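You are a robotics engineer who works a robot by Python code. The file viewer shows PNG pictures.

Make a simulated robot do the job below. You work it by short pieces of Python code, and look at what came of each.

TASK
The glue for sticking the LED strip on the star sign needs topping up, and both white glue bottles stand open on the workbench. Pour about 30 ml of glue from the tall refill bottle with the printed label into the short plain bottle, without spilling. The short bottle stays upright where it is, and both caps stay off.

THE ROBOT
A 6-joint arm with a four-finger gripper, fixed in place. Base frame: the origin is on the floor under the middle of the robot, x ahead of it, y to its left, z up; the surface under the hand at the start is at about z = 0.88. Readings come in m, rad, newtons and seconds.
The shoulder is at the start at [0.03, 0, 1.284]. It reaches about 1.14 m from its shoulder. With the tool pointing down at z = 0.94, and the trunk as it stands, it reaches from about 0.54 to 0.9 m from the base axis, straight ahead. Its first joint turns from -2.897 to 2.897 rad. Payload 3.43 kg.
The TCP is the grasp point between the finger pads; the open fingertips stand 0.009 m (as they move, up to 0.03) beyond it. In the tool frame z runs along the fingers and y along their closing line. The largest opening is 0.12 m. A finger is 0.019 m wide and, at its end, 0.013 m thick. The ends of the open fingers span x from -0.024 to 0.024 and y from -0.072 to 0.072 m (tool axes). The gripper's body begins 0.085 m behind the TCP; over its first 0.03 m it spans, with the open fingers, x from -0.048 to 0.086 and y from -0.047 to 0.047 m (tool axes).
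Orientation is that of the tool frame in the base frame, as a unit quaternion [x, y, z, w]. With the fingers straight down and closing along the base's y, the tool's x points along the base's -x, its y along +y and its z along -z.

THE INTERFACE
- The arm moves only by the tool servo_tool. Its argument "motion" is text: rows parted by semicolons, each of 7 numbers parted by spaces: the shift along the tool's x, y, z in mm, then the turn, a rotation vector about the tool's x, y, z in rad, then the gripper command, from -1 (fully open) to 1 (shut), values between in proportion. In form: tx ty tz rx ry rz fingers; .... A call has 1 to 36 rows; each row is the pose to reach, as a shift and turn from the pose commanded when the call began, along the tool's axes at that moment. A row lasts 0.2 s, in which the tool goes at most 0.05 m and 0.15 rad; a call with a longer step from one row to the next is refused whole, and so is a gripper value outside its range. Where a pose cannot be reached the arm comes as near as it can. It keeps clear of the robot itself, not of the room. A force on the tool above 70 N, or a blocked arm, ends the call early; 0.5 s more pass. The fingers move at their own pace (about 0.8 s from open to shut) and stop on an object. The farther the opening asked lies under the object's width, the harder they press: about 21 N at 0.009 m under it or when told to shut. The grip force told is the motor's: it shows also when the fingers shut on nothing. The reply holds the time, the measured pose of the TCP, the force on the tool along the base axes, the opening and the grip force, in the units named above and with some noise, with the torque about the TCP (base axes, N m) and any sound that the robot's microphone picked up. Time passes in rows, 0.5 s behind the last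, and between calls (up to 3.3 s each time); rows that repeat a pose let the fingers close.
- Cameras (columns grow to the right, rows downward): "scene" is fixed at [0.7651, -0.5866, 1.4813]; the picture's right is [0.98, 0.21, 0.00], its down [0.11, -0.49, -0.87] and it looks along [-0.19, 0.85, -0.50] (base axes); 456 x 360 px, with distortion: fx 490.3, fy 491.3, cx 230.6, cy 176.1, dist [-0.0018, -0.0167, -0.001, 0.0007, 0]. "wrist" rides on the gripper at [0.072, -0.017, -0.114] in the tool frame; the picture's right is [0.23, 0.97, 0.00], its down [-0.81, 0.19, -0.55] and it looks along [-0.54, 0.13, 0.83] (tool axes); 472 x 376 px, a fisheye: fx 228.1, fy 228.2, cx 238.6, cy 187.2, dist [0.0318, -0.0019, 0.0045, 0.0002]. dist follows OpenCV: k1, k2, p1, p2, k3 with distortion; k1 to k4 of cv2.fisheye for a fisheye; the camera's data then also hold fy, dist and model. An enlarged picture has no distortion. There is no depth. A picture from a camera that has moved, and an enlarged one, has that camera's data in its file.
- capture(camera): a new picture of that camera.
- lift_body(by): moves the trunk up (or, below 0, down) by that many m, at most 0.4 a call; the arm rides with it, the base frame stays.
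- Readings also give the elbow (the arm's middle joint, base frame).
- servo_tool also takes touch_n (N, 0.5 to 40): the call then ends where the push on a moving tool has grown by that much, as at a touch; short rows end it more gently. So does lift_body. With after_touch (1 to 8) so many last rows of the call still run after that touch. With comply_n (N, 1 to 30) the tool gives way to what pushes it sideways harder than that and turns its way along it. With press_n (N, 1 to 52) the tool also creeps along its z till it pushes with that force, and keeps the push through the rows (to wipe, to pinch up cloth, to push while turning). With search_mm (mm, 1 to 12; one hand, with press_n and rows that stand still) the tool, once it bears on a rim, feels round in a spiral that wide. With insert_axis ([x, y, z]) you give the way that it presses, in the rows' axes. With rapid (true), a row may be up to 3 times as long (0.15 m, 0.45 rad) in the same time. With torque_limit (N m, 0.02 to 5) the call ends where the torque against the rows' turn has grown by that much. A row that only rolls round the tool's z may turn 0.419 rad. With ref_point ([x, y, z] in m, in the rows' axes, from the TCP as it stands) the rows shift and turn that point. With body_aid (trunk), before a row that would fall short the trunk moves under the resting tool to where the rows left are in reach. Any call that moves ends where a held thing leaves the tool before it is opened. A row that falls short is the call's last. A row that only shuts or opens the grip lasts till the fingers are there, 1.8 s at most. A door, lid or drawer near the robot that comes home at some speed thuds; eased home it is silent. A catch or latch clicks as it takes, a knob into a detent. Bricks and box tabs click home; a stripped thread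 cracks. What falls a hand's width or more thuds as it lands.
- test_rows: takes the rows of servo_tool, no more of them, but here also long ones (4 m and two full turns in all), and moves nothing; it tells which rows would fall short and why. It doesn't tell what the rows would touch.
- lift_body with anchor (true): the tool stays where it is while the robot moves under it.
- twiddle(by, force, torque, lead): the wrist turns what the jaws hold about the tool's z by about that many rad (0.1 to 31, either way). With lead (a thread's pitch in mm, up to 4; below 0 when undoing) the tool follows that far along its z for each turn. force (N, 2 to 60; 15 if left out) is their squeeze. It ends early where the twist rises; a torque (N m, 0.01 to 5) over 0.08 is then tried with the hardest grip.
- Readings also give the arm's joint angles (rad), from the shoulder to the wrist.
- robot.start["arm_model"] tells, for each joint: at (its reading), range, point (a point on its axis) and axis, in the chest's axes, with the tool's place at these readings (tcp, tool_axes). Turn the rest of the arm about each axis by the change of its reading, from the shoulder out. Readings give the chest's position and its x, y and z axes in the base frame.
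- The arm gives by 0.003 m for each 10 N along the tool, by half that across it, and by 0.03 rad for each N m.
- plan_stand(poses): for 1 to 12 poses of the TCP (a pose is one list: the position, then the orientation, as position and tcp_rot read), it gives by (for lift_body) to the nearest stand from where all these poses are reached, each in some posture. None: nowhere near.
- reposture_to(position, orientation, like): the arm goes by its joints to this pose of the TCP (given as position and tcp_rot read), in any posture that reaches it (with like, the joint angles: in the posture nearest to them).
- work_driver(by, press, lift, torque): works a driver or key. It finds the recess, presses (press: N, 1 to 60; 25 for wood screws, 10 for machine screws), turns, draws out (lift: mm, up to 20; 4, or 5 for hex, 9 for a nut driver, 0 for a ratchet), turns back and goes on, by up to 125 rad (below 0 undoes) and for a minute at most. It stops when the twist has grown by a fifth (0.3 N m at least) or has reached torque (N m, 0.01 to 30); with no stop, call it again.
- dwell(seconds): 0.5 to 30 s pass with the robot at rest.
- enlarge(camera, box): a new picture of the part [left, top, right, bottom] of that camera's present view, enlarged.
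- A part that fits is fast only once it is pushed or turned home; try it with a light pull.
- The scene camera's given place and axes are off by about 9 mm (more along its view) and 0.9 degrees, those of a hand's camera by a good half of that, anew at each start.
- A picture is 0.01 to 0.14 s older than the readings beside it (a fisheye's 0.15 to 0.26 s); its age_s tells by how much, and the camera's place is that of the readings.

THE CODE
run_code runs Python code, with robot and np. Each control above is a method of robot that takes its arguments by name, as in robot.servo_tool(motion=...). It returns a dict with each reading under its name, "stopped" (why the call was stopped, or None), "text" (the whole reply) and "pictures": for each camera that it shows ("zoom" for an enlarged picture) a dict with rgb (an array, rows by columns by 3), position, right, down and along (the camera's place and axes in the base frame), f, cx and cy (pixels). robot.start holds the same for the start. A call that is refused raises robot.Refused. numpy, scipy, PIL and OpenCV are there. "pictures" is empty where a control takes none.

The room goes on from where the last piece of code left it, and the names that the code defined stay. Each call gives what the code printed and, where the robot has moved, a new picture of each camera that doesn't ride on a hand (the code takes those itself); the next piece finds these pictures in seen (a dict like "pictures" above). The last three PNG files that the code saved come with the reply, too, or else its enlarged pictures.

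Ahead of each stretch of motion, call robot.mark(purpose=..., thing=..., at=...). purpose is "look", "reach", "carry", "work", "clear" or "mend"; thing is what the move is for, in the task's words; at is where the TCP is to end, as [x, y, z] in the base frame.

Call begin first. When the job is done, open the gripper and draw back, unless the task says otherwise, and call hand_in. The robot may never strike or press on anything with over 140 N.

Request:
begin()

```text
The code runs in /workdir/runs/start0.
clock: 0.0
position: [0.4739, 0.0454, 1.3078]
tcp_rot: [0.001, 1.0, 0.001, -0.001]
ft_force: [0.3, 0.2, -0.2]
moment: [0.0, -0.01, 0.01]
width: 0.1198
gripper_force: 0.1
joint angles: [-0.099, -0.028, 0.0, 1.963, 0.0, 1.571, 0.099]
elbow: [0.0205, -0.0005, 1.7006]
trunk travel left (down, up): [-0.271, 0.269]
chest position: [0.0028, 0.0011, 1.2834]
chest axes: [[1.0, 0.0002, -0.0019], [-0.0002, 1.0, -0.0008], [0.0019, 0.0008, 1.0]]
at 0 s; pictures: scene
```

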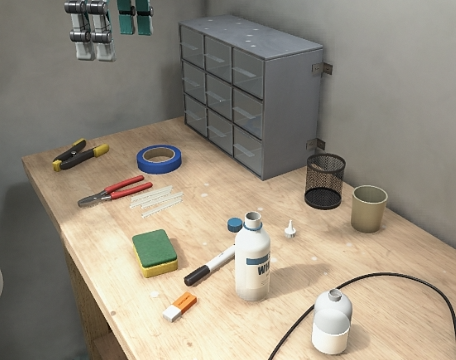

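```python
from PIL import Image
import json
print({k:v for k,v in robot.start.items() if k not in('pictures','text')})
s=robot.capture(camera='scene'); w=robot.capture(camera='wrist')
print(s['text']); print(w['text'])
for n,p in (('s',s['pictures']['scene']),('w',w['pictures']['wrist'])):
    print({k:v for k,v in p.items() if k!='rgb'})
    im=Image.fromarray(p['rgb']); im.resize((im.width*2,im.height*2),Image.LANCZOS).save(n+'0.png')
z=robot.enlarge(camera='scene',box=[210,190,400,360])
print({k:v for k,v in z['pictures']['zoom'].items() if k!='rgb'})
Image.fromarray(z['pictures']['zoom']['rgb']).save('z0.png')
```

```text
{'stopped': None, 'clock': 0.0, 'position': [0.4739, 0.0454, 1.3078], 'tcp_rot': [0.001, 1.0, 0.001, -0.001], 'ft_force': [0.3, 0.2, -0.2], 'moment': [0.0, -0.01, 0.01], 'width': 0.1198, 'gripper_force': 0.1, 'joint angles': [-0.099, -0.028, 0.0, 1.963, 0.0, 1.571, 0.099], 'elbow': [0.0205, -0.0005, 1.7006], 'trunk travel left (down, up)': [-0.271, 0.269], 'chest position': [0.0028, 0.0011, 1.2834], 'chest axes': [[1.0, 0.0002, -0.0019], [-0.0002, 1.0, -0.0008], [0.0019, 0.0008, 1.0]], 'arm_model': {'at': [-0.10018, -0.02793, 0.0, 1.96419, -0.00017, 1.56992, 0.10001], 'range': [[-2.86234, 2.86234], [-0.90757, 1.46608], [0.0, 0.0], [0.48869, 2.9147], [-2.86234, 2.86234], [-2.00713, 2.00713], [-3.00197, 3.00197]], 'point': [[0.0279, -0.0008, -0.1742], [0.0276, -0.001, 0.0008], [0.0239, -0.0014, 0.1255], [0.0153, -0.0024, 0.4166], [0.3685, 0.0332, 0.2701], [0.468, 0.0432, 0.2703], [0.4682, 0.0432, 0.2053]], 'axis': [[0.0019, 0.0008, -1.0], [0.0, 0.0, 0.0], [0.0, 0.0, 0.0], [0.0, 0.0, 0.0], [0.995, 0.1001, 0.0019], [-0.1001, 0.995, 0.0004], [0.0027, 0.0007, -1.0]], 'slides': [False, False, False, False, False, False, False], 'tcp': [0.4686, 0.0433, 0.0273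], 'tool_axes': [[-1.0, -0.0002, -0.0027], [-0.0002, 1.0, 0.0007], [0.0027, 0.0007, -1.0]]}}
taken
taken
{'position': array([ 0.7651, -0.5866,  1.4813]), 'right': array([0.9769, 0.2136, 0.    ]), 'down': array([ 0.1067, -0.4879, -0.8664]), 'along': array([-0.1851,  0.8464, -0.4994]), 'f': 490.3, 'cx': 230.6, 'cy': 176.1, 'fy': 491.3, 'dist': array([-0.0018, -0.0167, -0.001 ,  0.0007,  0.    ]), 'model': 'radial', 'age_s': 0.065}
{'position': array([0.3999, 0.029 , 1.4227]), 'right': array([-0.2318,  0.9728,  0.    ]), 'down': array([0.8112, 0.1933, 0.552 ]), 'along': array([ 0.5369,  0.128 , -0.8339]), 'f': 228.1, 'cx': 238.6, 'cy': 187.2, 'fy': 228.2, 'dist': array([ 0.0318, -0.0019,  0.0045,  0.0002]), 'model': 'fisheye', 'age_s': 0.193}
{'position': array([ 0.7651, -0.5866,  1.4813]), 'right': array([0.9769, 0.2136, 0.    ]), 'down': array([ 0.1067, -0.4879, -0.8664]), 'along': array([-0.1851,  0.8464, -0.4994]), 'f': 1036.2, 'cx': 70.5, 'cy': -29.3, 'age_s': 0.065}
at 0 s; pictures: s0.png, w0.png, z0.png
```

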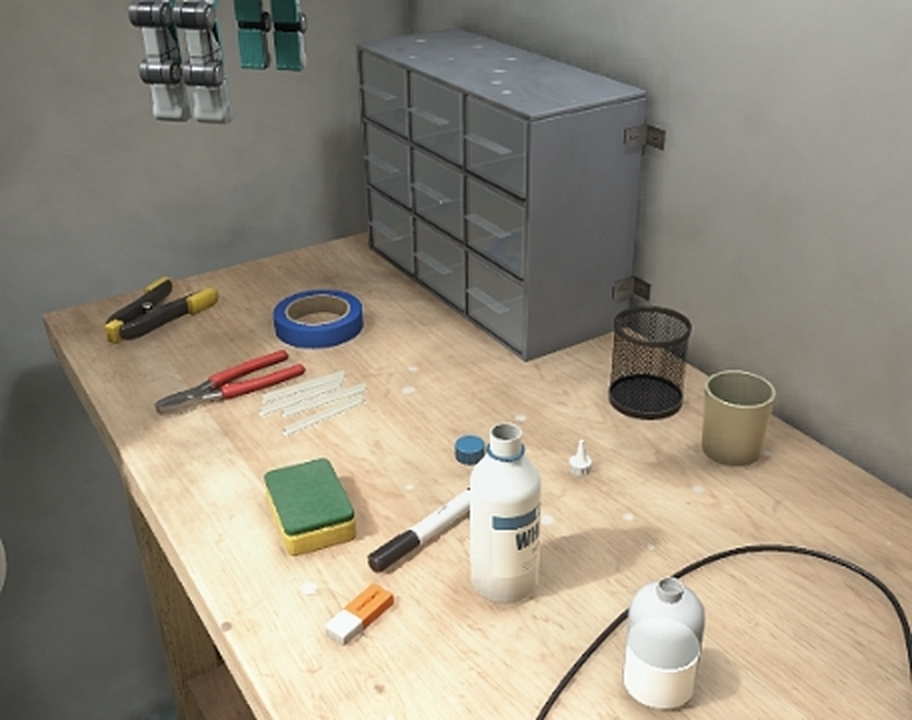

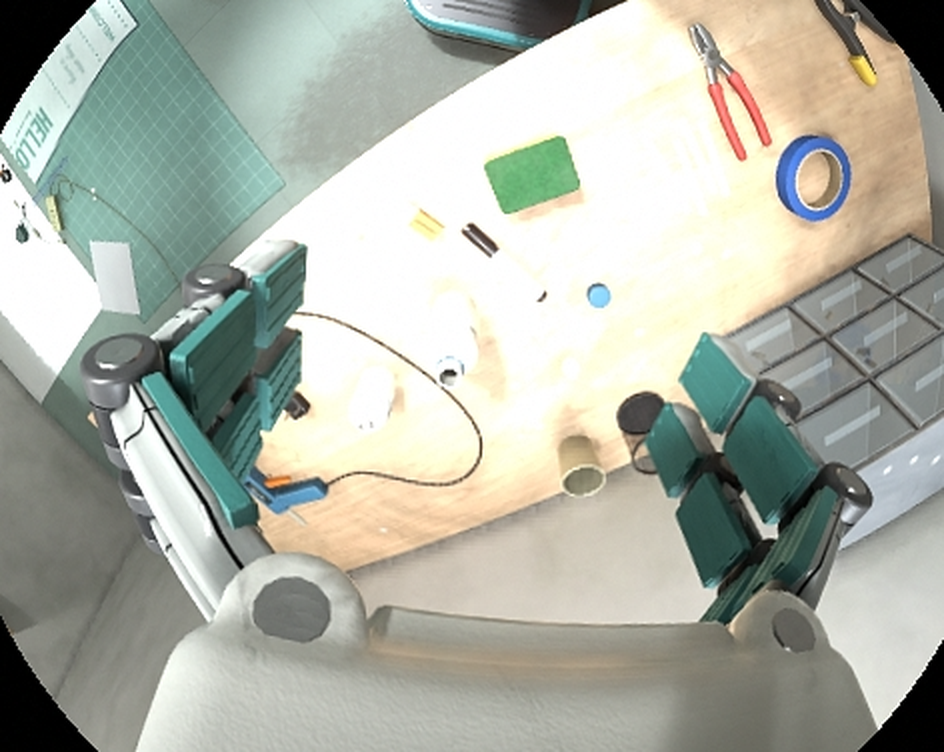

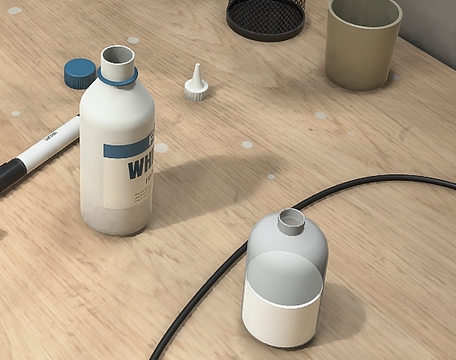

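```python
def zoom(cam,box,name,sc=2):
    z=robot.enlarge(camera=cam,box=box)['pictures']['zoom']
    im=Image.fromarray(z['rgb']); im.resize((im.width*sc,im.height*sc),Image.LANCZOS).save(name+'.png')
    print(name,z['rgb'].shape,{k:v for k,v in z.items() if k!='rgb'})
    return z
zt=zoom('scene',[192,205,317,304],'zt')
zs=zoom('scene',[282,280,383,360],'zs')
zw=zoom('wrist',[160,130,270,225],'zw')
```

```text
zt (360, 456, 3) {'position': array([ 0.7651, -0.5866,  1.4813]), 'right': array([0.9769, 0.2136, 0.    ]), 'down': array([ 0.1067, -0.4879, -0.8664]), 'along': array([-0.1851,  0.8464, -0.4994]), 'f': 1782.6, 'cx': 141.1, 'cy': -104.9, 'age_s': 0.065}
zs (360, 456, 3) {'position': array([ 0.7651, -0.5866,  1.4813]), 'right': array([0.9769, 0.2136, 0.    ]), 'down': array([ 0.1067, -0.4879, -0.8664]), 'along': array([-0.1851,  0.8464, -0.4994]), 'f': 2198.7, 'cx': -229.5, 'cy': -465.3, 'age_s': 0.065}
zw (472, 472, 3) {'position': array([0.3999, 0.029 , 1.4227]), 'right': array([-0.2318,  0.9728,  0.    ]), 'down': array([0.8112, 0.1933, 0.552 ]), 'along': array([ 0.5369,  0.128 , -0.8339]), 'f': 933.3, 'cx': 340.2, 'cy': 278.6, 'age_s': 0.193}
at 0 s; pictures: zt.png, zs.png, zw.png
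```

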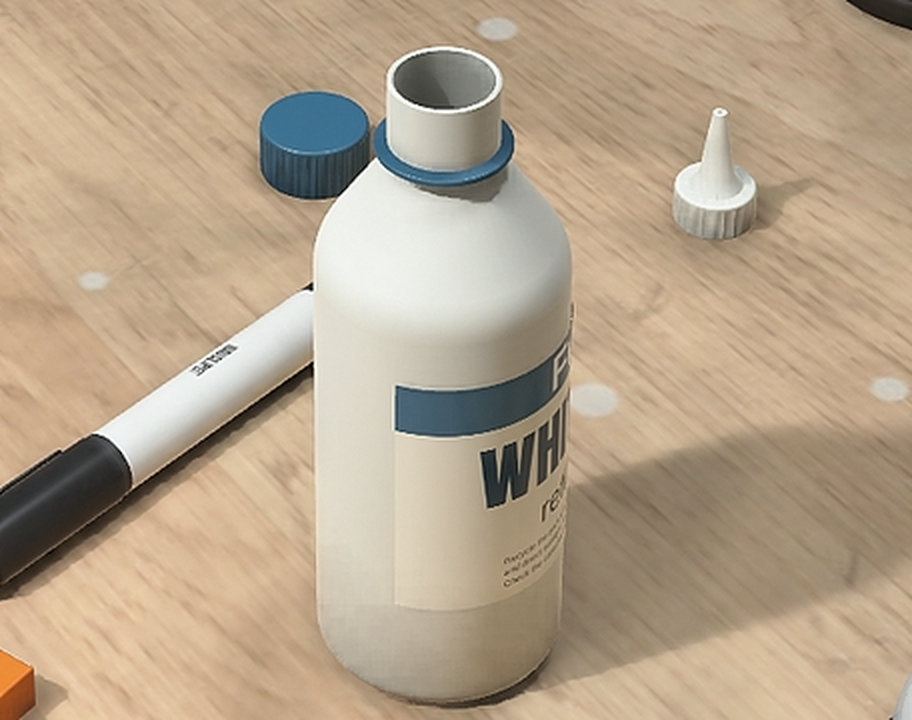

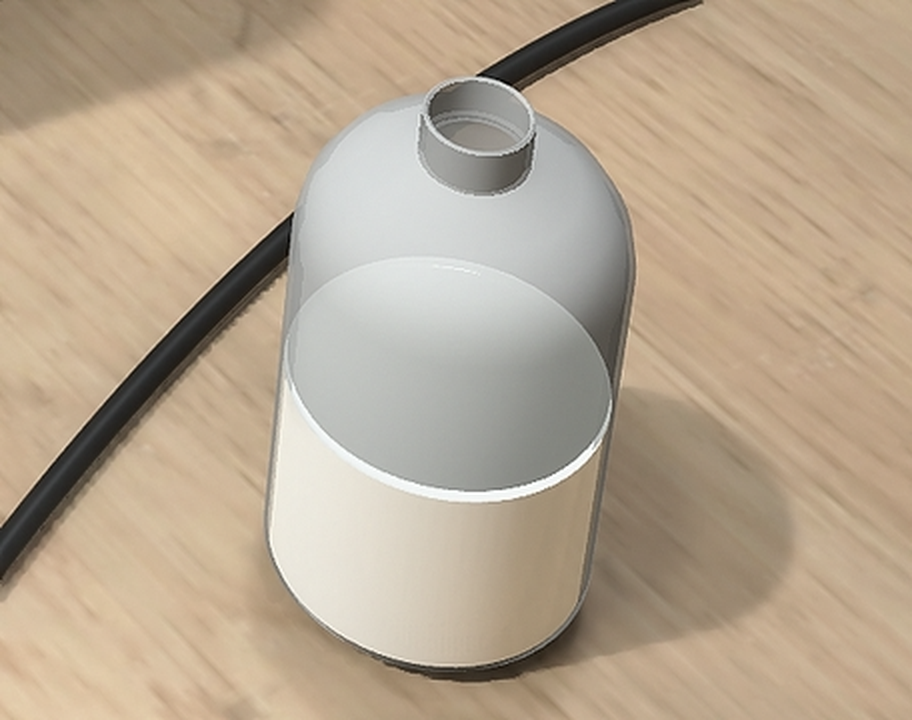

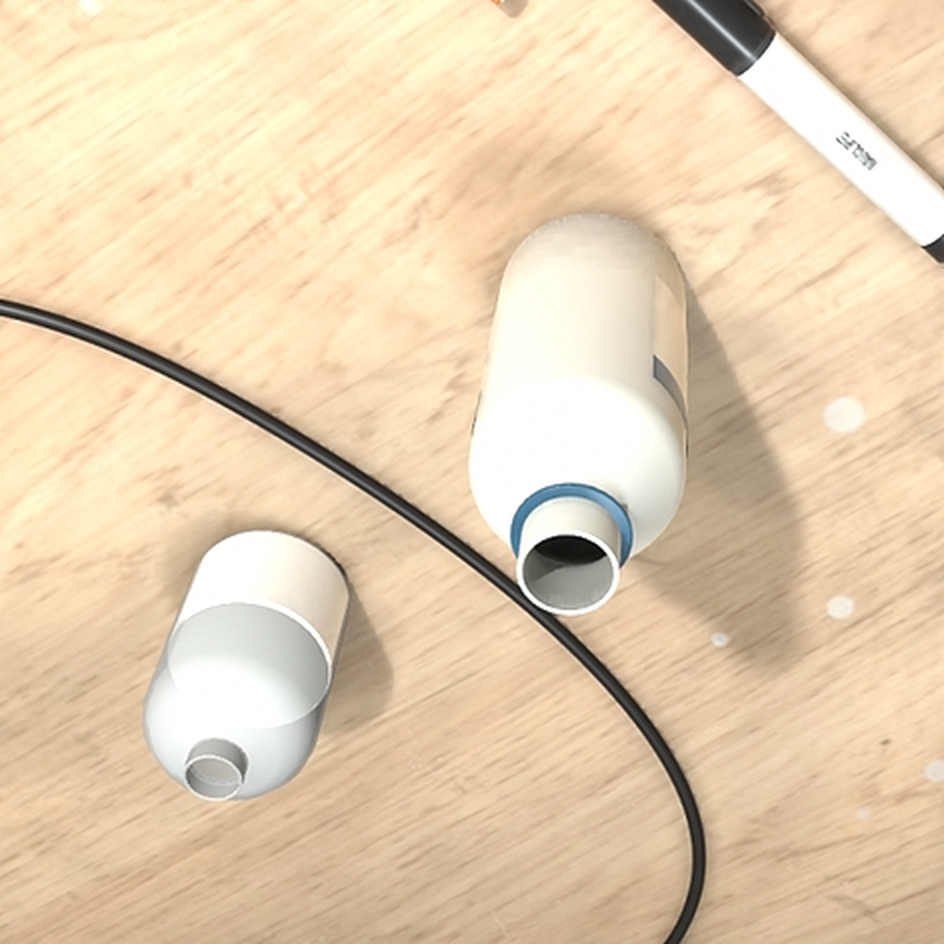

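```python
def ray(p,u,v):
    d=p['along']+p['right']*(u-p['cx'])/p['f']+p['down']*(v-p['cy'])/p.get('fy',p['f'])
    return np.array(p['position']),d/np.linalg.norm(d)
def proj(p,X):
    d=np.asarray(X)-p['position']; z=d@p['along']
    return np.stack([p['cx']+p['f']*(d@p['right'])/z,p['cy']+p.get('fy',p['f'])*(d@p['down'])/z],-1)
def tri(rays):
    A=np.zeros((3,3));b=np.zeros(3)
    for o,d in rays:
        M=np.eye(3)-np.outer(d,d);A+=M;b+=M@o
    X=np.linalg.solve(A,b)
    return X,[np.linalg.norm(np.cross(X-o,d)) for o,d in rays]
def onz(r,z):
    o,d=r; return o+d*(z-o[2])/d[2]
h=lambda u:(u+0.5)/2-0.5
print('tall mouth',tri([ray(zt,h(444),h(80)),ray(zw,h(569),h(573))]))
print('short mouth',tri([ray(zs,h(479),h(116)),ray(zw,h(214),h(776))]))
print('spot1',tri([ray(zt,h(595),h(400)),ray(zw,h(844),h(414))]))
print('spot2',tri([ray(zt,h(888),h(389)),ray(zw,h(840),h(607))]))
zt2=zoom('scene',[215,195,291,255],'zt2')
zs2=zoom('scene',[296,280,372,340],'zs2')
zw2=zoom('wrist',[168,172,244,232],'zw2')
```

```text
tall mouth (array([0.66154936, 0.06173496, 1.0304938 ]), [np.float64(0.0018544890177403827), np.float64(0.0018544890177401164)])
short mouth (array([ 0.80123449, -0.02583711,  0.97295183]), [np.float64(0.0015877560206234457), np.float64(0.0015877560206235325)])
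spot1 (array([0.68790954, 0.15465208, 0.86723212]), [np.float64(0.00013845607593730784), np.float64(0.00013845607593731662)])
spot2 (array([0.76401939, 0.17499836, 0.86831989]), [np.float64(0.0002781016338869056), np.float64(0.00027810163388673564)])
zt2 (360, 456, 3) {'position': array([ 0.7651, -0.5866,  1.4813]), 'right': array([0.9769, 0.2136, 0.    ]), 'down': array([ 0.1067, -0.4879, -0.8664]), 'along': array([-0.1851,  0.8464, -0.4994]), 'f': 2942.7, 'cx': 93.3, 'cy': -113.4, 'age_s': 0.065}
zs2 (360, 456, 3) {'position': array([ 0.7651, -0.5866,  1.4813]), 'right': array([0.9769, 0.2136, 0.    ]), 'down': array([ 0.1067, -0.4879, -0.8664]), 'along': array([-0.1851,  0.8464, -0.4994]), 'f': 2931.6, 'cx': -390.6, 'cy': -620.4, 'age_s': 0.065}
zw2 (472, 472, 3) {'position': array([0.3999, 0.029 , 1.4227]), 'right': array([-0.2318,  0.9728,  0.    ]), 'down': array([0.8112, 0.1933, 0.552 ]), 'along': array([ 0.5369,  0.128 , -0.8339]), 'f': 1362.0, 'cx': 439.4, 'cy': 143.2, 'age_s': 0.193}
at 0 s; pictures: zt2.png, zs2.png, zw2.png
```

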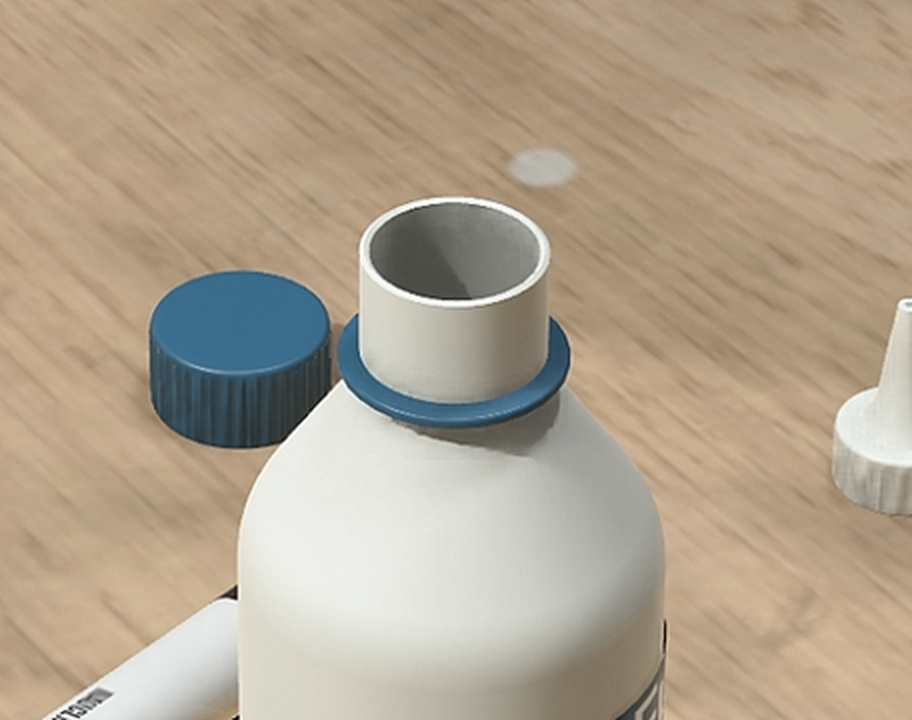

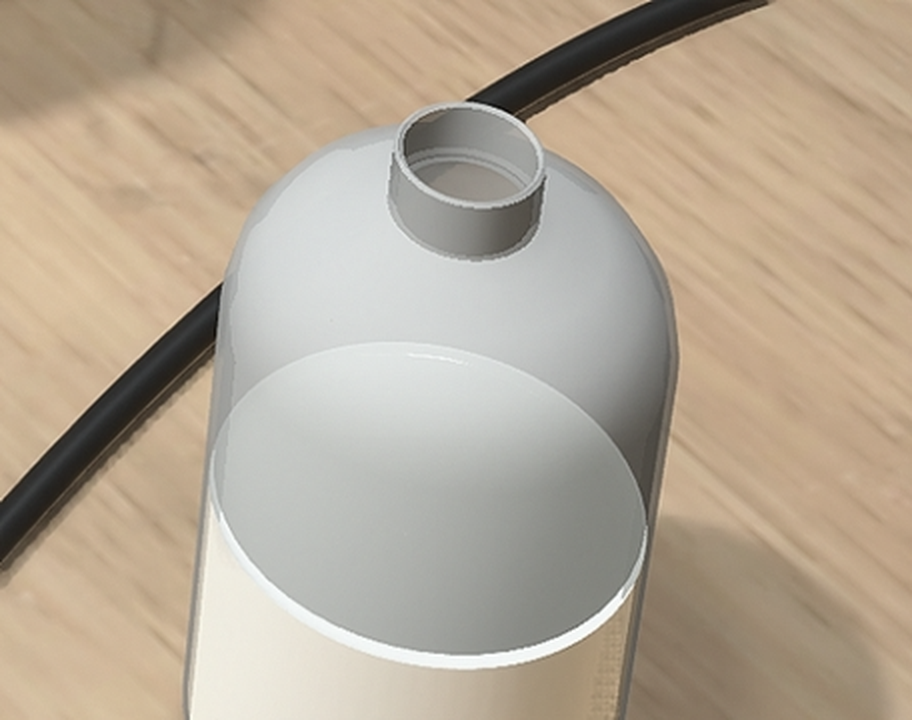

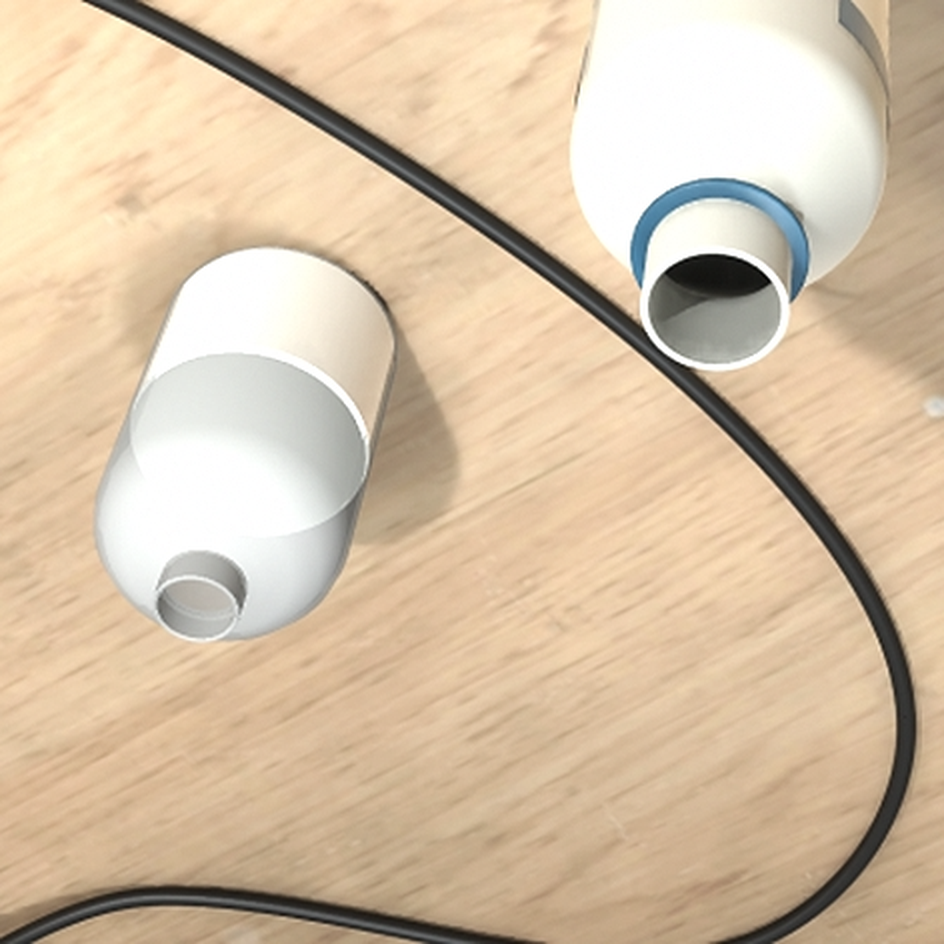

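```python
from scipy.spatial.transform import Rotation as Ro, Slerp
from scipy.optimize import least_squares
am=robot.start['arm_model']
AX=np.array(am['axis']);PT=np.array(am['point']);AT=np.array(am['at']);RG=np.array(am['range'])
AX[1]=AX[5];AX[3]=AX[5]
chest=np.array(robot.start['chest position']);CA=np.array(robot.start['chest axes']).T
def fk(q,ch=None,pts=False):
    ch=chest if ch is None else ch
    R=np.eye(3);t=np.zeros(3);P=[]
    for i in range(7):
        P.append(CA@(R@PT[i]+t)+ch)
        if i==2: continue
        Ri=Ro.from_rotvec(AX[i]/np.linalg.norm(AX[i])*(q[i]-AT[i])).as_matrix()
        t=t+R@(PT[i]-Ri@PT[i]);R=R@Ri
    p=CA@(R@np.array(am['tcp'])+t)+ch; Rt=CA@R@np.array(am['tool_axes']).T
    return (p,Rt,np.array(P)) if pts else (p,Rt)
def ik(p,R,q0,ch=None):
    def f(x):
        q=np.insert(x,2,0);pp,RR=fk(q,ch)
        return np.r_[pp-p,0.3*Ro.from_matrix(RR@R.T).as_rotvec()]
    r=least_squares(f,np.delete(q0,2));return np.insert(r.x,2,0),np.linalg.norm(r.fun)
print(fk(np.array(robot.start['joint angles'])))
def Rgrasp(psi,al):
    z=np.array([np.cos(psi)*np.cos(al),np.sin(psi)*np.cos(al),-np.sin(al)])
    x=np.array([np.cos(psi)*np.sin(al),np.sin(psi)*np.sin(al),np.cos(al)])
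    return np.stack([x,np.cross(z,x),z],1)
np.set_printoptions(precision=4,suppress=True,linewidth=160)
for psi in (-30,-20,-10,0,10,20,30):
    R=Rgrasp(np.radians(psi),np.radians(12))
    pg=np.array([0.66,0.06,0.958])
    q0,e0=ik(pg-0.09*R[:,2],R,np.array([-.1,.8,0,2.3,0,-.8,-3]))
    q,e=ik(pg,R,q0)
    ax=np.array([np.cos(np.radians(psi)),np.sin(np.radians(psi)),0])
    Rp=Ro.from_rotvec(ax*np.radians(90)).as_matrix()
    q2,e2=ik(np.array([0.8,-0.026,1.0])-Rp@np.array([0,0,0.078]),Rp@R,q+np.array([0,0,0,0,0,0,1.5]))
    print(psi,q0,q,q2,round(e0+e+e2,4))
```

```text
(array([0.47168991, 0.044056  , 1.31034726]), array([[-1.00000500e+00, -2.28892126e-04,  9.62005208e-04],
       [-2.32218855e-04,  1.00000057e+00,  8.66017960e-05],
       [-9.62045150e-04,  8.65399804e-05, -1.00000555e+00]]))
-30 [-0.5699  1.0207  0.      2.0513  1.2182 -1.1833 -3.5578] [-0.399   1.0872  0.      1.9139  1.0811 -1.0837 -3.594 ] [-0.1991  1.2032  0.      1.5568  0.6553 -0.9374 -1.9977] 0.0
-20 [-0.4869  1.0113  0.      2.1545  0.9238 -1.1424 -3.418 ] [-0.3344  1.0748  0.      1.9844  0.8054 -1.0289 -3.4664] [-0.1448  1.1769  0.      1.6368  0.3635 -0.9105 -1.8   ] 0.0
-10 [-0.3606  1.0123  0.      2.2294  0.5825 -1.1359 -3.2895] [-0.2503  1.0685  0.      2.0341  0.5005 -0.9982 -3.3358] [-0.0781  1.1602  0.      1.6913  0.0546 -0.916  -1.604 ] 0.0
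0 [-0.1946  1.0165  0.      2.2697  0.2093 -1.1451 -3.188 ] [-0.1516  1.066   0.      2.0603  0.1782 -0.9857 -3.2089] [-0.0026  1.1523  0.      1.7185 -0.2549 -0.9503 -1.4204] 0.0
10 [-0.0107  1.0168  0.      2.2714 -0.1759 -1.1458 -3.1027] [-0.0469  1.066   0.      2.0614 -0.1498 -0.9853 -3.085 ] [ 0.0758  1.1526  0.      1.7176 -0.5518 -1.0088 -1.2537] 0.0
20 [ 0.158   1.0127  0.      2.2343 -0.5509 -1.1366 -3.0035] [ 0.0528  1.0682  0.      2.0373 -0.4729 -0.9967 -2.9585] [ 0.1508  1.1611  0.      1.6885 -0.8257 -1.0887 -1.105 ] 0.0
30 [ 0.2882  1.0111  0.      2.1622 -0.8957 -1.1408 -2.8771] [ 0.1384  1.0742  0.      1.9896 -0.7798 -1.0255 -2.8282] [ 0.2169  1.1784  0.      1.6323 -1.0687 -1.1884 -0.9737] 0.0
at 0 s; pictures: none, as the robot has not moved
```

```python
import cv2,pickle
def grab(cam,box):
    r=robot.enlarge(camera=cam,box=[int(b) for b in box]); return r['pictures']['zoom']
views={}
views['S']=[grab('scene',[x,y,x+152,y+120]) for y in (0,120,240) for x in (0,152,304)]
views['W0']=[grab('wrist',[x,y,x+110,y+110]) for y in (20,110,190) for x in (130,220,310)]
def ortho(ps,z,x0=0.4,x1=1.05,y0=-0.2,y1=0.7,res=0.0008):
    xs=np.arange(x0,x1,res);ys=np.arange(y0,y1,res)
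    Y,X=np.meshgrid(ys,xs);P=np.stack([X,Y,np.full_like(X,z)],-1)
    out=np.zeros(X.shape+(3,),np.uint8)
    for p in ps:
        uv=proj(p,P).astype(np.float32);H,W=p['rgb'].shape[:2]
        m=(uv[...,0]>1)&(uv[...,0]<W-2)&(uv[...,1]>1)&(uv[...,1]<H-2)&((P-p['position'])@p['along']>0)
        im=cv2.remap(p['rgb'],uv[...,0],uv[...,1],cv2.INTER_LINEAR);out[m]=im[m]
    return out
Image.fromarray(ortho(views['S'],0.868)).save('oS.png');Image.fromarray(ortho(views['W0'],0.868)).save('oW.png')
zf=zoom('scene',[55,0,165,87],'zf')
psi=np.radians(22);Rg=Rgrasp(psi,np.radians(12))
pg=np.array([0.66,0.06,0.962]);ppre=pg-0.12*Rg[:,2]
qs=np.array(robot.start['joint angles'])
qpre,e=ik(ppre,Rg,np.array([.1,1,0,2.2,2.5,1.1,0.1]));print(qpre,e,ppre)
for s in np.linspace(0,1,11):
    p,R,P=fk(qs+(qpre-qs)*s,pts=True);print(round(s,1),p,R[:,2],'wrist',P[5],'camlook',R@np.array([-0.54,0.13,0.83]))
```

```text
zf (360, 456, 3) {'position': array([ 0.7651, -0.5866,  1.4813]), 'right': array([0.9769, 0.2136, 0.    ]), 'down': array([ 0.1067, -0.4879, -0.8664]), 'along': array([-0.1851,  0.8464, -0.4994]), 'f': 2027.0, 'cx': 727.2, 'cy': 727.1, 'age_s': 0.065}
[0.2391 0.9856 0.     2.2871 2.4743 1.1738 0.1475] 9.668602677840865e-09 [0.5512 0.016  0.9869]
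0.0 [0.4717 0.0441 1.3103] [ 0.001   0.0001 -1.    ] wrist [0.4715 0.0441 1.5533] camlook [ 0.5408  0.1302 -0.8295]
0.1 [0.4657 0.0882 1.2584] [-0.1047  0.2384 -0.9655] wrist [0.4912 0.0304 1.493 ] camlook [ 0.4581  0.2994 -0.8354]
0.2 [0.4612 0.1288 1.2214] [-0.1695  0.4683 -0.8672] wrist [0.5025 0.0151 1.4321] camlook [ 0.4065  0.4474 -0.7949]
0.3 [0.4629 0.1623 1.1967] [-0.1743  0.6716 -0.7202] wrist [ 0.5053 -0.0009  1.3717] camlook [ 0.3962  0.5621 -0.7242]
0.4 [0.4732 0.1849 1.1798] [-0.11    0.8299 -0.547 ] wrist [ 0.5    -0.0168  1.3127] camlook [ 0.428  0.633 -0.643]
0.5 [0.4919 0.1935 1.1653] [ 0.0208  0.9271 -0.3742] wrist [ 0.4869 -0.0318  1.2562] camlook [ 0.4939  0.6537 -0.5712]
0.6 [0.5161 0.1861 1.1477] [ 0.2036  0.9522 -0.2277] wrist [ 0.4667 -0.0453  1.203 ] camlook [ 0.5781  0.6225 -0.5251]
0.7 [0.5407 0.1624 1.1225] [ 0.4145  0.9009 -0.1291] wrist [ 0.4401 -0.0566  1.1539] camlook [ 0.6603  0.5437 -0.5156]
0.8 [0.5592 0.1237 1.0872] [ 0.6228  0.777  -0.0922] wrist [ 0.4079 -0.0652  1.1095] camlook [ 0.7191  0.4271 -0.5458]
0.9 [0.5647 0.0733 1.0413] [ 0.7965  0.5925 -0.1207] wrist [ 0.3711 -0.0708  1.0706] camlook [ 0.7357  0.2873 -0.6112]
1.0 [0.5512 0.016  0.9869] [ 0.9069  0.3664 -0.2079] wrist [ 0.3308 -0.0731  1.0374] camlook [ 0.6974  0.1415 -0.7008]
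at 0 s; pictures: oS.png, oW.png, zf.png
```

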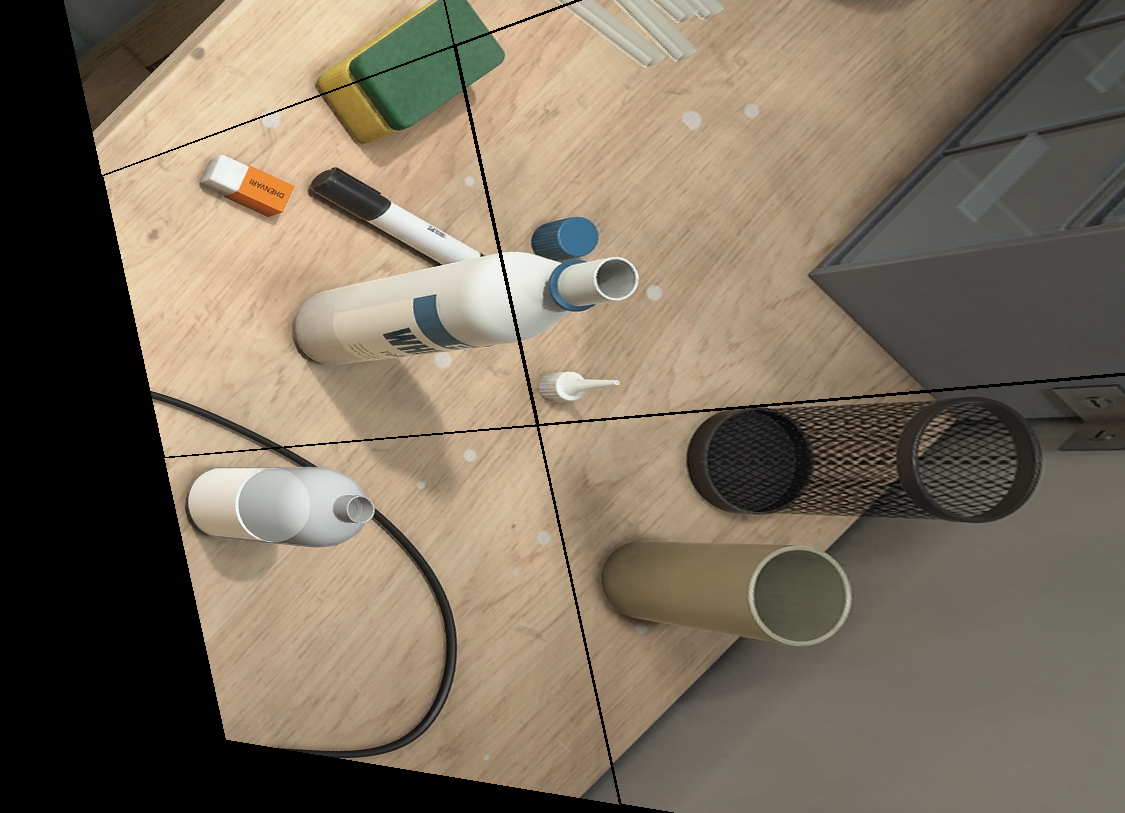

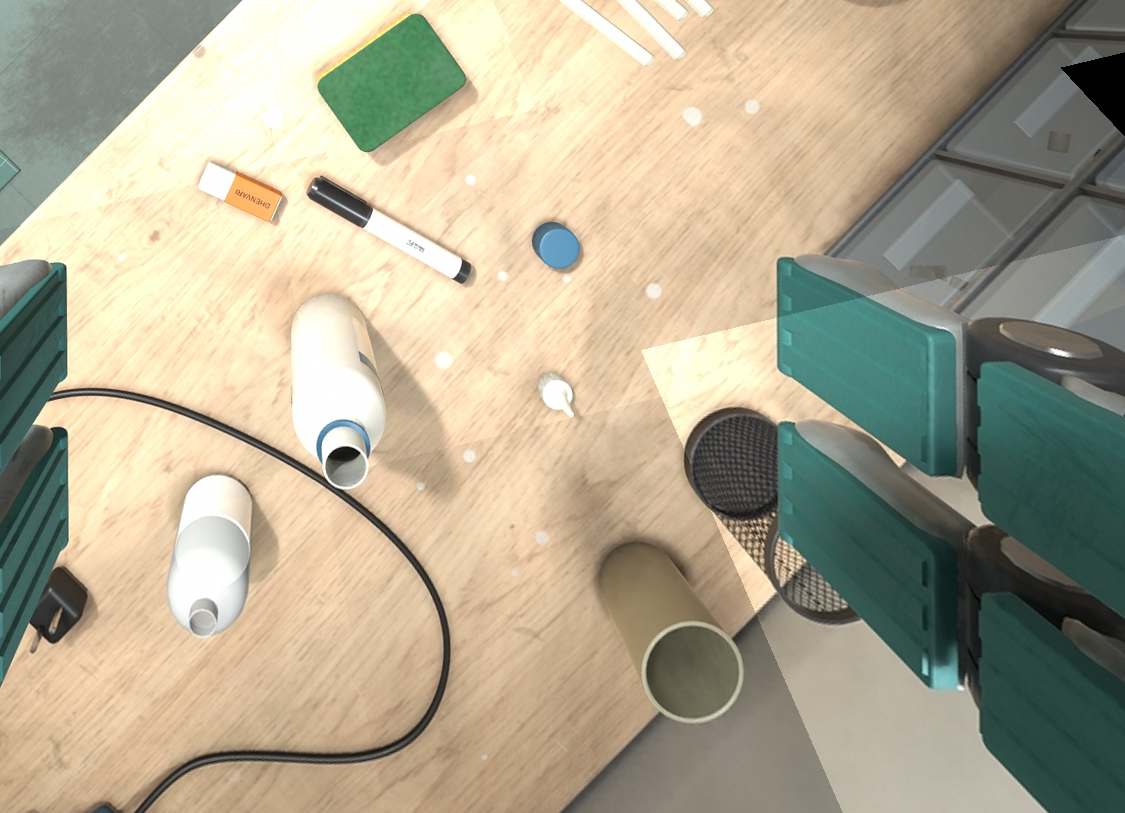

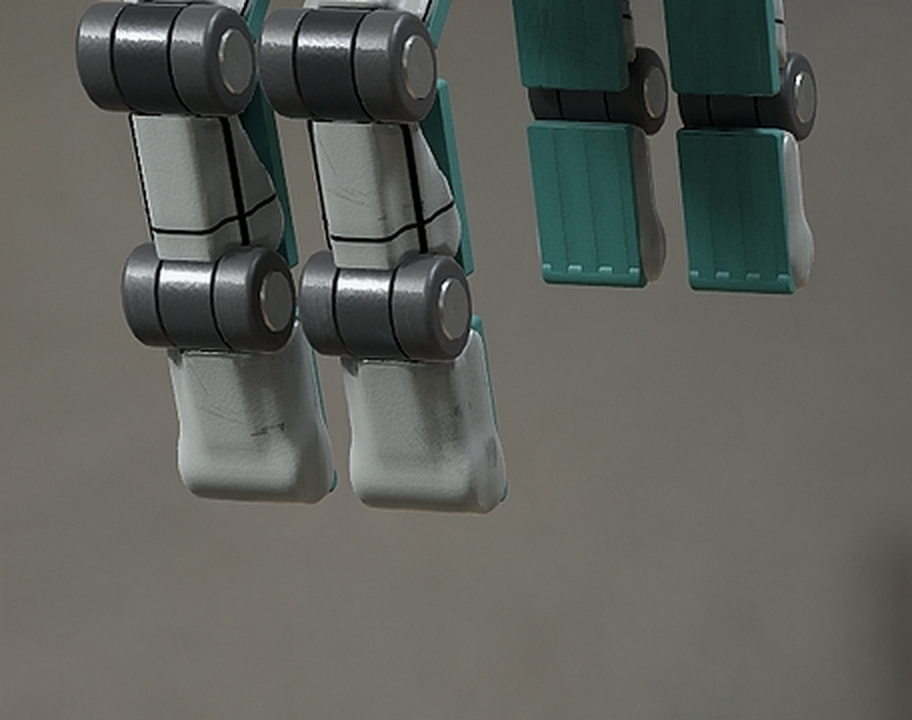

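```python
def pose(r): return np.array(r['position']),Ro.from_quat(r['tcp_rot']).as_matrix()
cmd=list(pose(robot.start))
def rows_for(poses,g):
    p0,R0=cmd;out=[]
    gs=g if hasattr(g,'__len__') else [g]*len(poses)
    for (p,R),gg in zip(poses,gs):
        t=R0.T@(p-p0)*1000;rv=Ro.from_matrix(R0.T@R).as_rotvec()
        out.append('%.2f %.2f %.2f %.5f %.5f %.5f %.3f'%(*t,*rv,gg))
    return '; '.join(out)
log=[]
def go(poses,g,quiet=False,**kw):
    global last
    r=robot.servo_tool(motion=rows_for(poses,g),**kw);last=r;log.append(r)
    if r['stopped'] is None: cmd[0],cmd[1]=poses[-1][0].copy(),poses[-1][1].copy()
    else: cmd[0],cmd[1]=pose(r)
    p,R=pose(r)
    if not quiet or r['stopped']: print(r['text']);print('err mm',(p-poses[-1][0])*1000,'rad',Ro.from_matrix(R@poses[-1][1].T).as_rotvec())
    return r
ease=lambda n:(1-np.cos(np.pi*np.arange(1,n+1)/n))/2
P0,R0_=pose(robot.start)
def path1(s):
    R=Ro.from_matrix(fk(qs+(qpre-qs)*s)[1]).as_matrix()
    return P0+(ppre-P0)*s+np.array([0,0.04,0])*np.sin(np.pi*s),R
q=qs
for s in np.linspace(0,1,11):
    q,e=ik(*path1(s),q);print(round(s,1),q,path1(s)[0])
print(robot.test_rows(motion=rows_for([path1(s) for s in np.linspace(0,1,31)[1:]]+[(pg,Rg)],-1))['text'])
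```

```text
0.0 [-0.1015 -0.0203  0.      1.9611 -0.      1.5652  0.1015] [0.4739 0.0454 1.3078]
0.1 [0.007  0.0899 0.     1.9378 0.24   1.5884 0.0442] [0.4816 0.0548 1.2757]
0.2 [0.1016 0.2117 0.     1.9291 0.4657 1.6061 0.0226] [0.4894 0.063  1.2436]
0.3 [0.1835 0.3378 0.     1.9375 0.6803 1.6082 0.0254] [0.4971 0.0689 1.2115]
0.4 [0.2541 0.4632 0.     1.9631 0.888  1.5912 0.0414] [0.5048 0.0717 1.1795]
0.5 [0.3137 0.584  0.     2.0039 1.094  1.5555 0.0616] [0.5125 0.0707 1.1474]
0.6 [0.36   0.6971 0.     2.057  1.3059 1.5036 0.0807] [0.5203 0.0658 1.1153]
0.7 [0.3873 0.7987 0.     2.1184 1.5349 1.4389 0.0958] [0.528  0.0572 1.0832]
0.8 [0.3853 0.8847 0.     2.183  1.7964 1.3647 0.1078] [0.5357 0.0454 1.0511]
0.9 [0.3395 0.9494 0.     2.2432 2.1067 1.2808 0.1224] [0.5434 0.0313 1.019 ]
1.0 [0.2391 0.9856 0.     2.2871 2.4743 1.1738 0.1475] [0.5512 0.016  0.9869]
would fall short: row 17, 18, 19, 20, 21, 22, 23, 24, 25, 26, 27, 28, 29, 30, 31 (row 17: joint 3 at its end (1 is at the shoulder); short by 0.003 m and 0.017 rad; the last pose is in reach with the trunk moved by -0.25 m; with body_aid the robot looks for a place from which the rows are in reach)
at 0 s; pictures: scene
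```

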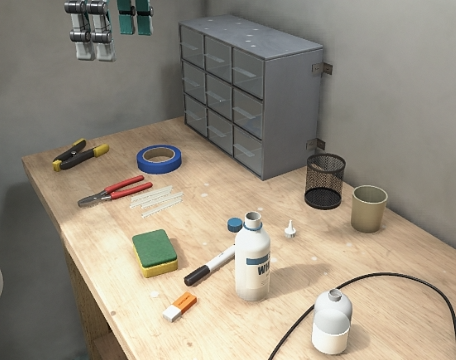

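```python
def pl(p,R): return [float(x) for x in np.r_[p,Ro.from_matrix(R).as_quat()]]
for dz in (-0.2,-0.23,-0.26):
  ch=chest+np.array([0,0,dz])
  for ps,al in ((15,12),(22,12),(22,18),(30,15)):
    R=Rgrasp(np.radians(ps),np.radians(al))
    q0,e0=ik(pg-0.11*R[:,2],R,qpre,ch);q,e=ik(pg,R,q0,ch)
    ax=np.array([np.cos(np.radians(ps)),np.sin(np.radians(ps)),0])
    Rp=Ro.from_rotvec(ax*np.radians(80)).as_matrix()
    pp=np.array([0.8,-0.026,0.995])-Rp@np.array([0,0,0.075])
    q2,e2=ik(pp,Rp@R,q+np.array([0,0,0,0,0,0,1.5]),ch)
    print(dz,ps,al,q0.round(2),q.round(2),q2.round(2),'sum',[round(x[1]+x[3],2) for x in (q0,q,q2)])
    if dz==-0.2: print(robot.plan_stand(poses=[pl(pg-0.11*R[:,2],R),pl(pg,R),pl(pp,Rp@R)])['text'])
```

```text
-0.2 15 12 [0.1  0.3  0.   2.52 2.6  0.74 0.34] [0.   0.51 0.   2.26 2.71 0.66 0.29] [0.12 0.74 0.   1.89 2.3  0.84 2.01] sum [np.float64(2.82), np.float64(2.77), np.float64(2.62)]
by: None
-0.2 22 12 [0.22 0.33 0.   2.47 2.28 0.82 0.52] [0.07 0.52 0.   2.23 2.43 0.72 0.47] [0.17 0.75 0.   1.86 2.12 0.94 2.13] sum [np.float64(2.8), np.float64(2.75), np.float64(2.61)]
by: None
-0.2 22 18 [0.2  0.23 0.   2.46 2.11 0.66 0.72] [0.06 0.46 0.   2.23 2.29 0.58 0.61] [0.2  0.77 0.   1.81 1.97 1.01 2.24] sum [np.float64(2.69), np.float64(2.69), np.float64(2.57)]
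by: None
-0.2 30 15 [0.32 0.33 0.   2.39 1.93 0.88 0.76] [0.13 0.51 0.   2.19 2.1  0.75 0.7 ] [0.23 0.78 0.   1.78 1.88 1.1  2.28] sum [np.float64(2.72), np.float64(2.7), np.float64(2.56)]
by: None
-0.23 15 12 [0.1  0.2  0.   2.53 2.54 0.66 0.42] [0.   0.43 0.   2.27 2.67 0.6  0.35] [0.12 0.67 0.   1.9  2.27 0.81 2.06] sum [np.float64(2.73), np.float64(2.7), np.float64(2.57)]
-0.23 22 12 [0.22 0.23 0.   2.48 2.21 0.77 0.62] [0.07 0.44 0.   2.24 2.38 0.67 0.55] [0.17 0.69 0.   1.87 2.09 0.92 2.18] sum [np.float64(2.71), np.float64(2.69), np.float64(2.56)]
-0.23 22 18 [0.2  0.14 0.   2.46 2.   0.62 0.86] [0.06 0.39 0.   2.23 2.21 0.54 0.71] [0.2  0.71 0.   1.82 1.94 0.99 2.29] sum [np.float64(2.6), np.float64(2.62), np.float64(2.53)]
-0.23 30 15 [0.32 0.24 0.   2.4  1.86 0.85 0.86] [0.13 0.44 0.   2.2  2.03 0.72 0.79] [0.23 0.73 0.   1.79 1.86 1.09 2.33] sum [np.float64(2.63), np.float64(2.64), np.float64(2.52)]
-0.26 15 12 [0.1  0.1  0.   2.53 2.45 0.58 0.52] [0.   0.35 0.   2.28 2.61 0.53 0.41] [0.12 0.61 0.   1.91 2.23 0.78 2.12] sum [np.float64(2.63), np.float64(2.62), np.float64(2.52)]
-0.26 22 12 [0.22 0.14 0.   2.48 2.13 0.71 0.74] [0.07 0.37 0.   2.25 2.31 0.62 0.63] [0.17 0.63 0.   1.88 2.05 0.89 2.24] sum [np.float64(2.62), np.float64(2.62), np.float64(2.51)]
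-0.26 22 18 [0.2  0.05 0.   2.45 1.87 0.59 1.01] [0.06 0.32 0.   2.23 2.1  0.5  0.83] [0.2  0.65 0.   1.82 1.91 0.97 2.35] sum [np.float64(2.5), np.float64(2.55), np.float64(2.48)]
-0.26 30 15 [0.32 0.16 0.   2.39 1.79 0.83 0.98] [0.13 0.37 0.   2.2  1.96 0.69 0.88] [0.23 0.67 0.   1.8  1.83 1.07 2.39] sum [np.float64(2.55), np.float64(2.57), np.float64(2.47)]
at 0 s; pictures: scene
```

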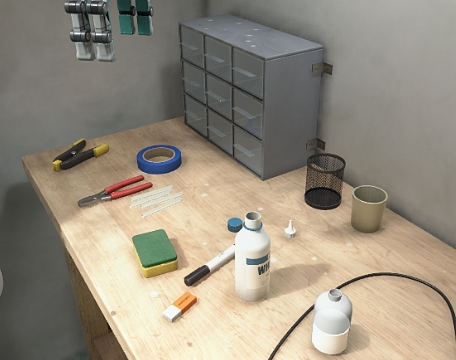

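```python
for ps,al in ((15,12),(22,12),(22,18),(30,15),(15,20),(20,25),(30,25)):
    R=Rgrasp(np.radians(ps),np.radians(al))
    ax=np.array([np.cos(np.radians(ps)),np.sin(np.radians(ps)),0])
    L=[pl(pg-0.11*R[:,2],R),pl(pg,R)]
    for th in (50,80,100):
        Rp=Ro.from_rotvec(ax*np.radians(th)).as_matrix()
        pp=np.array([0.8,-0.026,0.995])-Rp@np.array([0,0,0.075]);L.append(pl(pp,Rp@R))
    print(ps,al,[robot.plan_stand(poses=[l])['by'] for l in L],robot.plan_stand(poses=L)['by'])
    for l in L[:2]+L[3:4]:
        print('    ',robot.test_rows(motion=rows_for([(np.array(l[:3]),Ro.from_quat(l[3:]).as_matrix())],-1))['text'])
```

```text
15 12 [None, None, -0.2, -0.2, -0.2] None
     would fall short: row 1 (row 1: joint 3 at its end (1 is at the shoulder); short by 0.146 m and 1.274 rad; no clear posture reaches the last pose from here; with body_aid the robot looks for a place from which the rows are in reach)
     would fall short: row 1 (row 1: joint 3 at its end (1 is at the shoulder); short by 0.158 m and 1.187 rad; no clear posture reaches the last pose from here; with body_aid the robot looks for a place from which the rows are in reach)
     would fall short: row 1 (row 1: joint 3 at its end (1 is at the shoulder); short by 0.191 m and 1.065 rad; the last pose is in reach with the trunk moved by -0.15 m; with body_aid the robot looks for a place from which the rows are in reach)
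22 12 [None, None, -0.2, -0.2, -0.2] None
     would fall short: row 1 (row 1: joint 3 at its end (1 is at the shoulder); short by 0.138 m and 1.169 rad; no clear posture reaches the last pose from here; with body_aid the robot looks for a place from which the rows are in reach)
     would fall short: row 1 (row 1: joint 3 at its end (1 is at the shoulder); short by 0.149 m and 1.082 rad; the last pose is in reach with the trunk moved by -0.25 m; with body_aid the robot looks for a place from which the rows are in reach)
     would fall short: row 1 (row 1: joint 3 at its end (1 is at the shoulder); short by 0.196 m and 1.134 rad; the last pose is in reach with the trunk moved by -0.15 m; with body_aid the robot looks for a place from which the rows are in reach)
22 18 [None, None, -0.1, -0.1, -0.1] None
     would fall short: row 1 (row 1: joint 3 at its end (1 is at the shoulder); short by 0.125 m and 1.082 rad; the last pose is in reach with the trunk moved by -0.25 m; with body_aid the robot looks for a place from which the rows are in reach)
     would fall short: row 1 (row 1: joint 3 at its end (1 is at the shoulder); short by 0.14 m and 1.012 rad; the last pose is in reach with the trunk moved by -0.25 m; with body_aid the robot looks for a place from which the rows are in reach)
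     would fall short: row 1 (row 1: joint 3 at its end (1 is at the shoulder); short by 0.197 m and 1.187 rad; the last pose is in reach with the trunk moved by -0.1 m; with body_aid the robot looks for a place from which the rows are in reach)
30 15 [None, None, -0.1, -0.1, -0.1] None
     would fall short: row 1 (row 1: joint 3 at its end (1 is at the shoulder); short by 0.121 m and 0.977 rad; the last pose is in reach with the trunk moved by -0.25 m; with body_aid the robot looks for a place from which the rows are in reach)
     would fall short: row 1 (row 1: joint 3 at its end (1 is at the shoulder); short by 0.131 m and 0.908 rad; the last pose is in reach with the trunk moved by -0.25 m; with body_aid the robot looks for a place from which the rows are in reach)
     would fall short: row 1 (row 1: joint 3 at its end (1 is at the shoulder); short by 0.2 m and 1.239 rad; the last pose is in reach with the trunk moved by -0.1 m; with body_aid the robot looks for a place from which the rows are in reach)
15 20 [None, None, -0.1, -0.1, -0.2] None
     would fall short: row 1 (row 1: joint 3 at its end (1 is at the shoulder); short by 0.127 m and 1.169 rad; the last pose is in reach with the trunk moved by -0.25 m; with body_aid the robot looks for a place from which the rows are in reach)
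     would fall short: row 1 (row 1: joint 3 at its end (1 is at the shoulder); short by 0.148 m and 1.1 rad; the last pose is in reach with the trunk moved by -0.25 m; with body_aid the robot looks for a place from which the rows are in reach)
     would fall short: row 1 (row 1: joint 3 at its end (1 is at the shoulder); short by 0.193 m and 1.1 rad; the last pose is in reach with the trunk moved by -0.1 m; with body_aid the robot looks for a place from which the rows are in reach)
20 25 [-0.2, -0.2, -0.1, -0.1, -0.1] -0.2
     would fall short: row 1 (row 1: joint 3 at its end (1 is at the shoulder); short by 0.109 m and 0.977 rad; the last pose is in reach with the trunk moved by -0.2 m; with body_aid the robot looks for a place from which the rows are in reach)
     would fall short: row 1 (row 1: joint 3 at its end (1 is at the shoulder); short by 0.131 m and 0.942 rad; the last pose is in reach with the trunk moved by -0.2 m; with body_aid the robot looks for a place from which the rows are in reach)
     would fall short: row 1 (row 1: joint 3 at its end (1 is at the shoulder); short by 0.197 m and 1.187 rad; the last pose is in reach with the trunk moved by -0.05 m; with body_aid the robot looks for a place from which the rows are in reach)
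30 25 [-0.2, -0.2, 0.0, 0.0, 0.0] -0.2
     would fall short: row 1 (row 1: joint 3 at its end (1 is at the shoulder); short by 0.097 m and 0.82 rad; the last pose is in reach with the trunk moved by -0.2 m; with body_aid the robot looks for a place from which the rows are in reach)
     would fall short: row 1 (row 1: joint 3 at its end (1 is at the shoulder); short by 0.115 m and 0.785 rad; the last pose is in reach with the trunk moved by -0.2 m; with body_aid the robot looks for a place from which the rows are in reach)
     would fall short: row 1 (row 1: joint 3 at its end (1 is at the shoulder); short by 0.199 m and 1.292 rad; another posture of the arm reaches the last pose; with body_aid the robot looks for a place from which the rows are in reach)
at 0 s; pictures: scene
```

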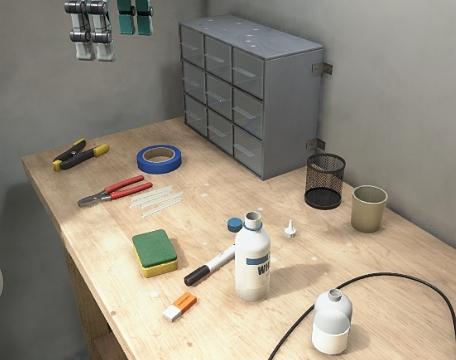

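```python
psi=np.radians(20);al=np.radians(17);Rg=Rgrasp(psi,al)
pg=np.array([0.66,0.06,0.958]);ppre=pg-0.11*Rg[:,2]
robot.mark(purpose='reach',thing='tall refill bottle',at=[float(x) for x in ppre])
r=robot.lift_body(by=-0.25);print(r['text']);rW1=r
w=robot.capture(camera='wrist')['pictures']['wrist'];print({k:v for k,v in w.items() if k!='rgb'})
def save(p,n,sc=2):
    im=Image.fromarray(p['rgb'] if isinstance(p,dict) else p); im.resize((int(im.width*sc),int(im.height*sc)),Image.LANCZOS).save(n+'.png')
save(w,'w1')
```

```text
clock: 3.6
position: [0.4727, 0.0453, 1.0596]
tcp_rot: [0.001, 1.0, 0.0, -0.001]
ft_force: [0.6, 0.6, 0.2]
moment: [0.0, 0.02, 0.03]
width: 0.1198
gripper_force: 0.0
joint angles: [-0.099, -0.028, 0.0, 1.962, 0.0, 1.571, 0.099]
elbow: [0.0173, -0.0013, 1.4526]
trunk travel left (down, up): [-0.021, 0.519]
chest position: [0.002, 0.0007, 1.0331]
chest axes: [[1.0, 0.0, -0.0018], [0.0, 1.0, -0.0007], [0.0018, 0.0007, 1.0]]
{'position': array([0.4008, 0.0281, 1.1726]), 'right': array([-0.231 ,  0.973 , -0.0012]), 'down': array([0.8117, 0.1934, 0.5511]), 'along': array([ 0.5364,  0.1263, -0.8344]), 'f': 228.1, 'cx': 238.6, 'cy': 187.2, 'fy': 228.2, 'dist': array([ 0.0318, -0.0019,  0.0045,  0.0002]), 'model': 'fisheye', 'age_s': 0.203}
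at 4 s; pictures: scene, w1.png
```

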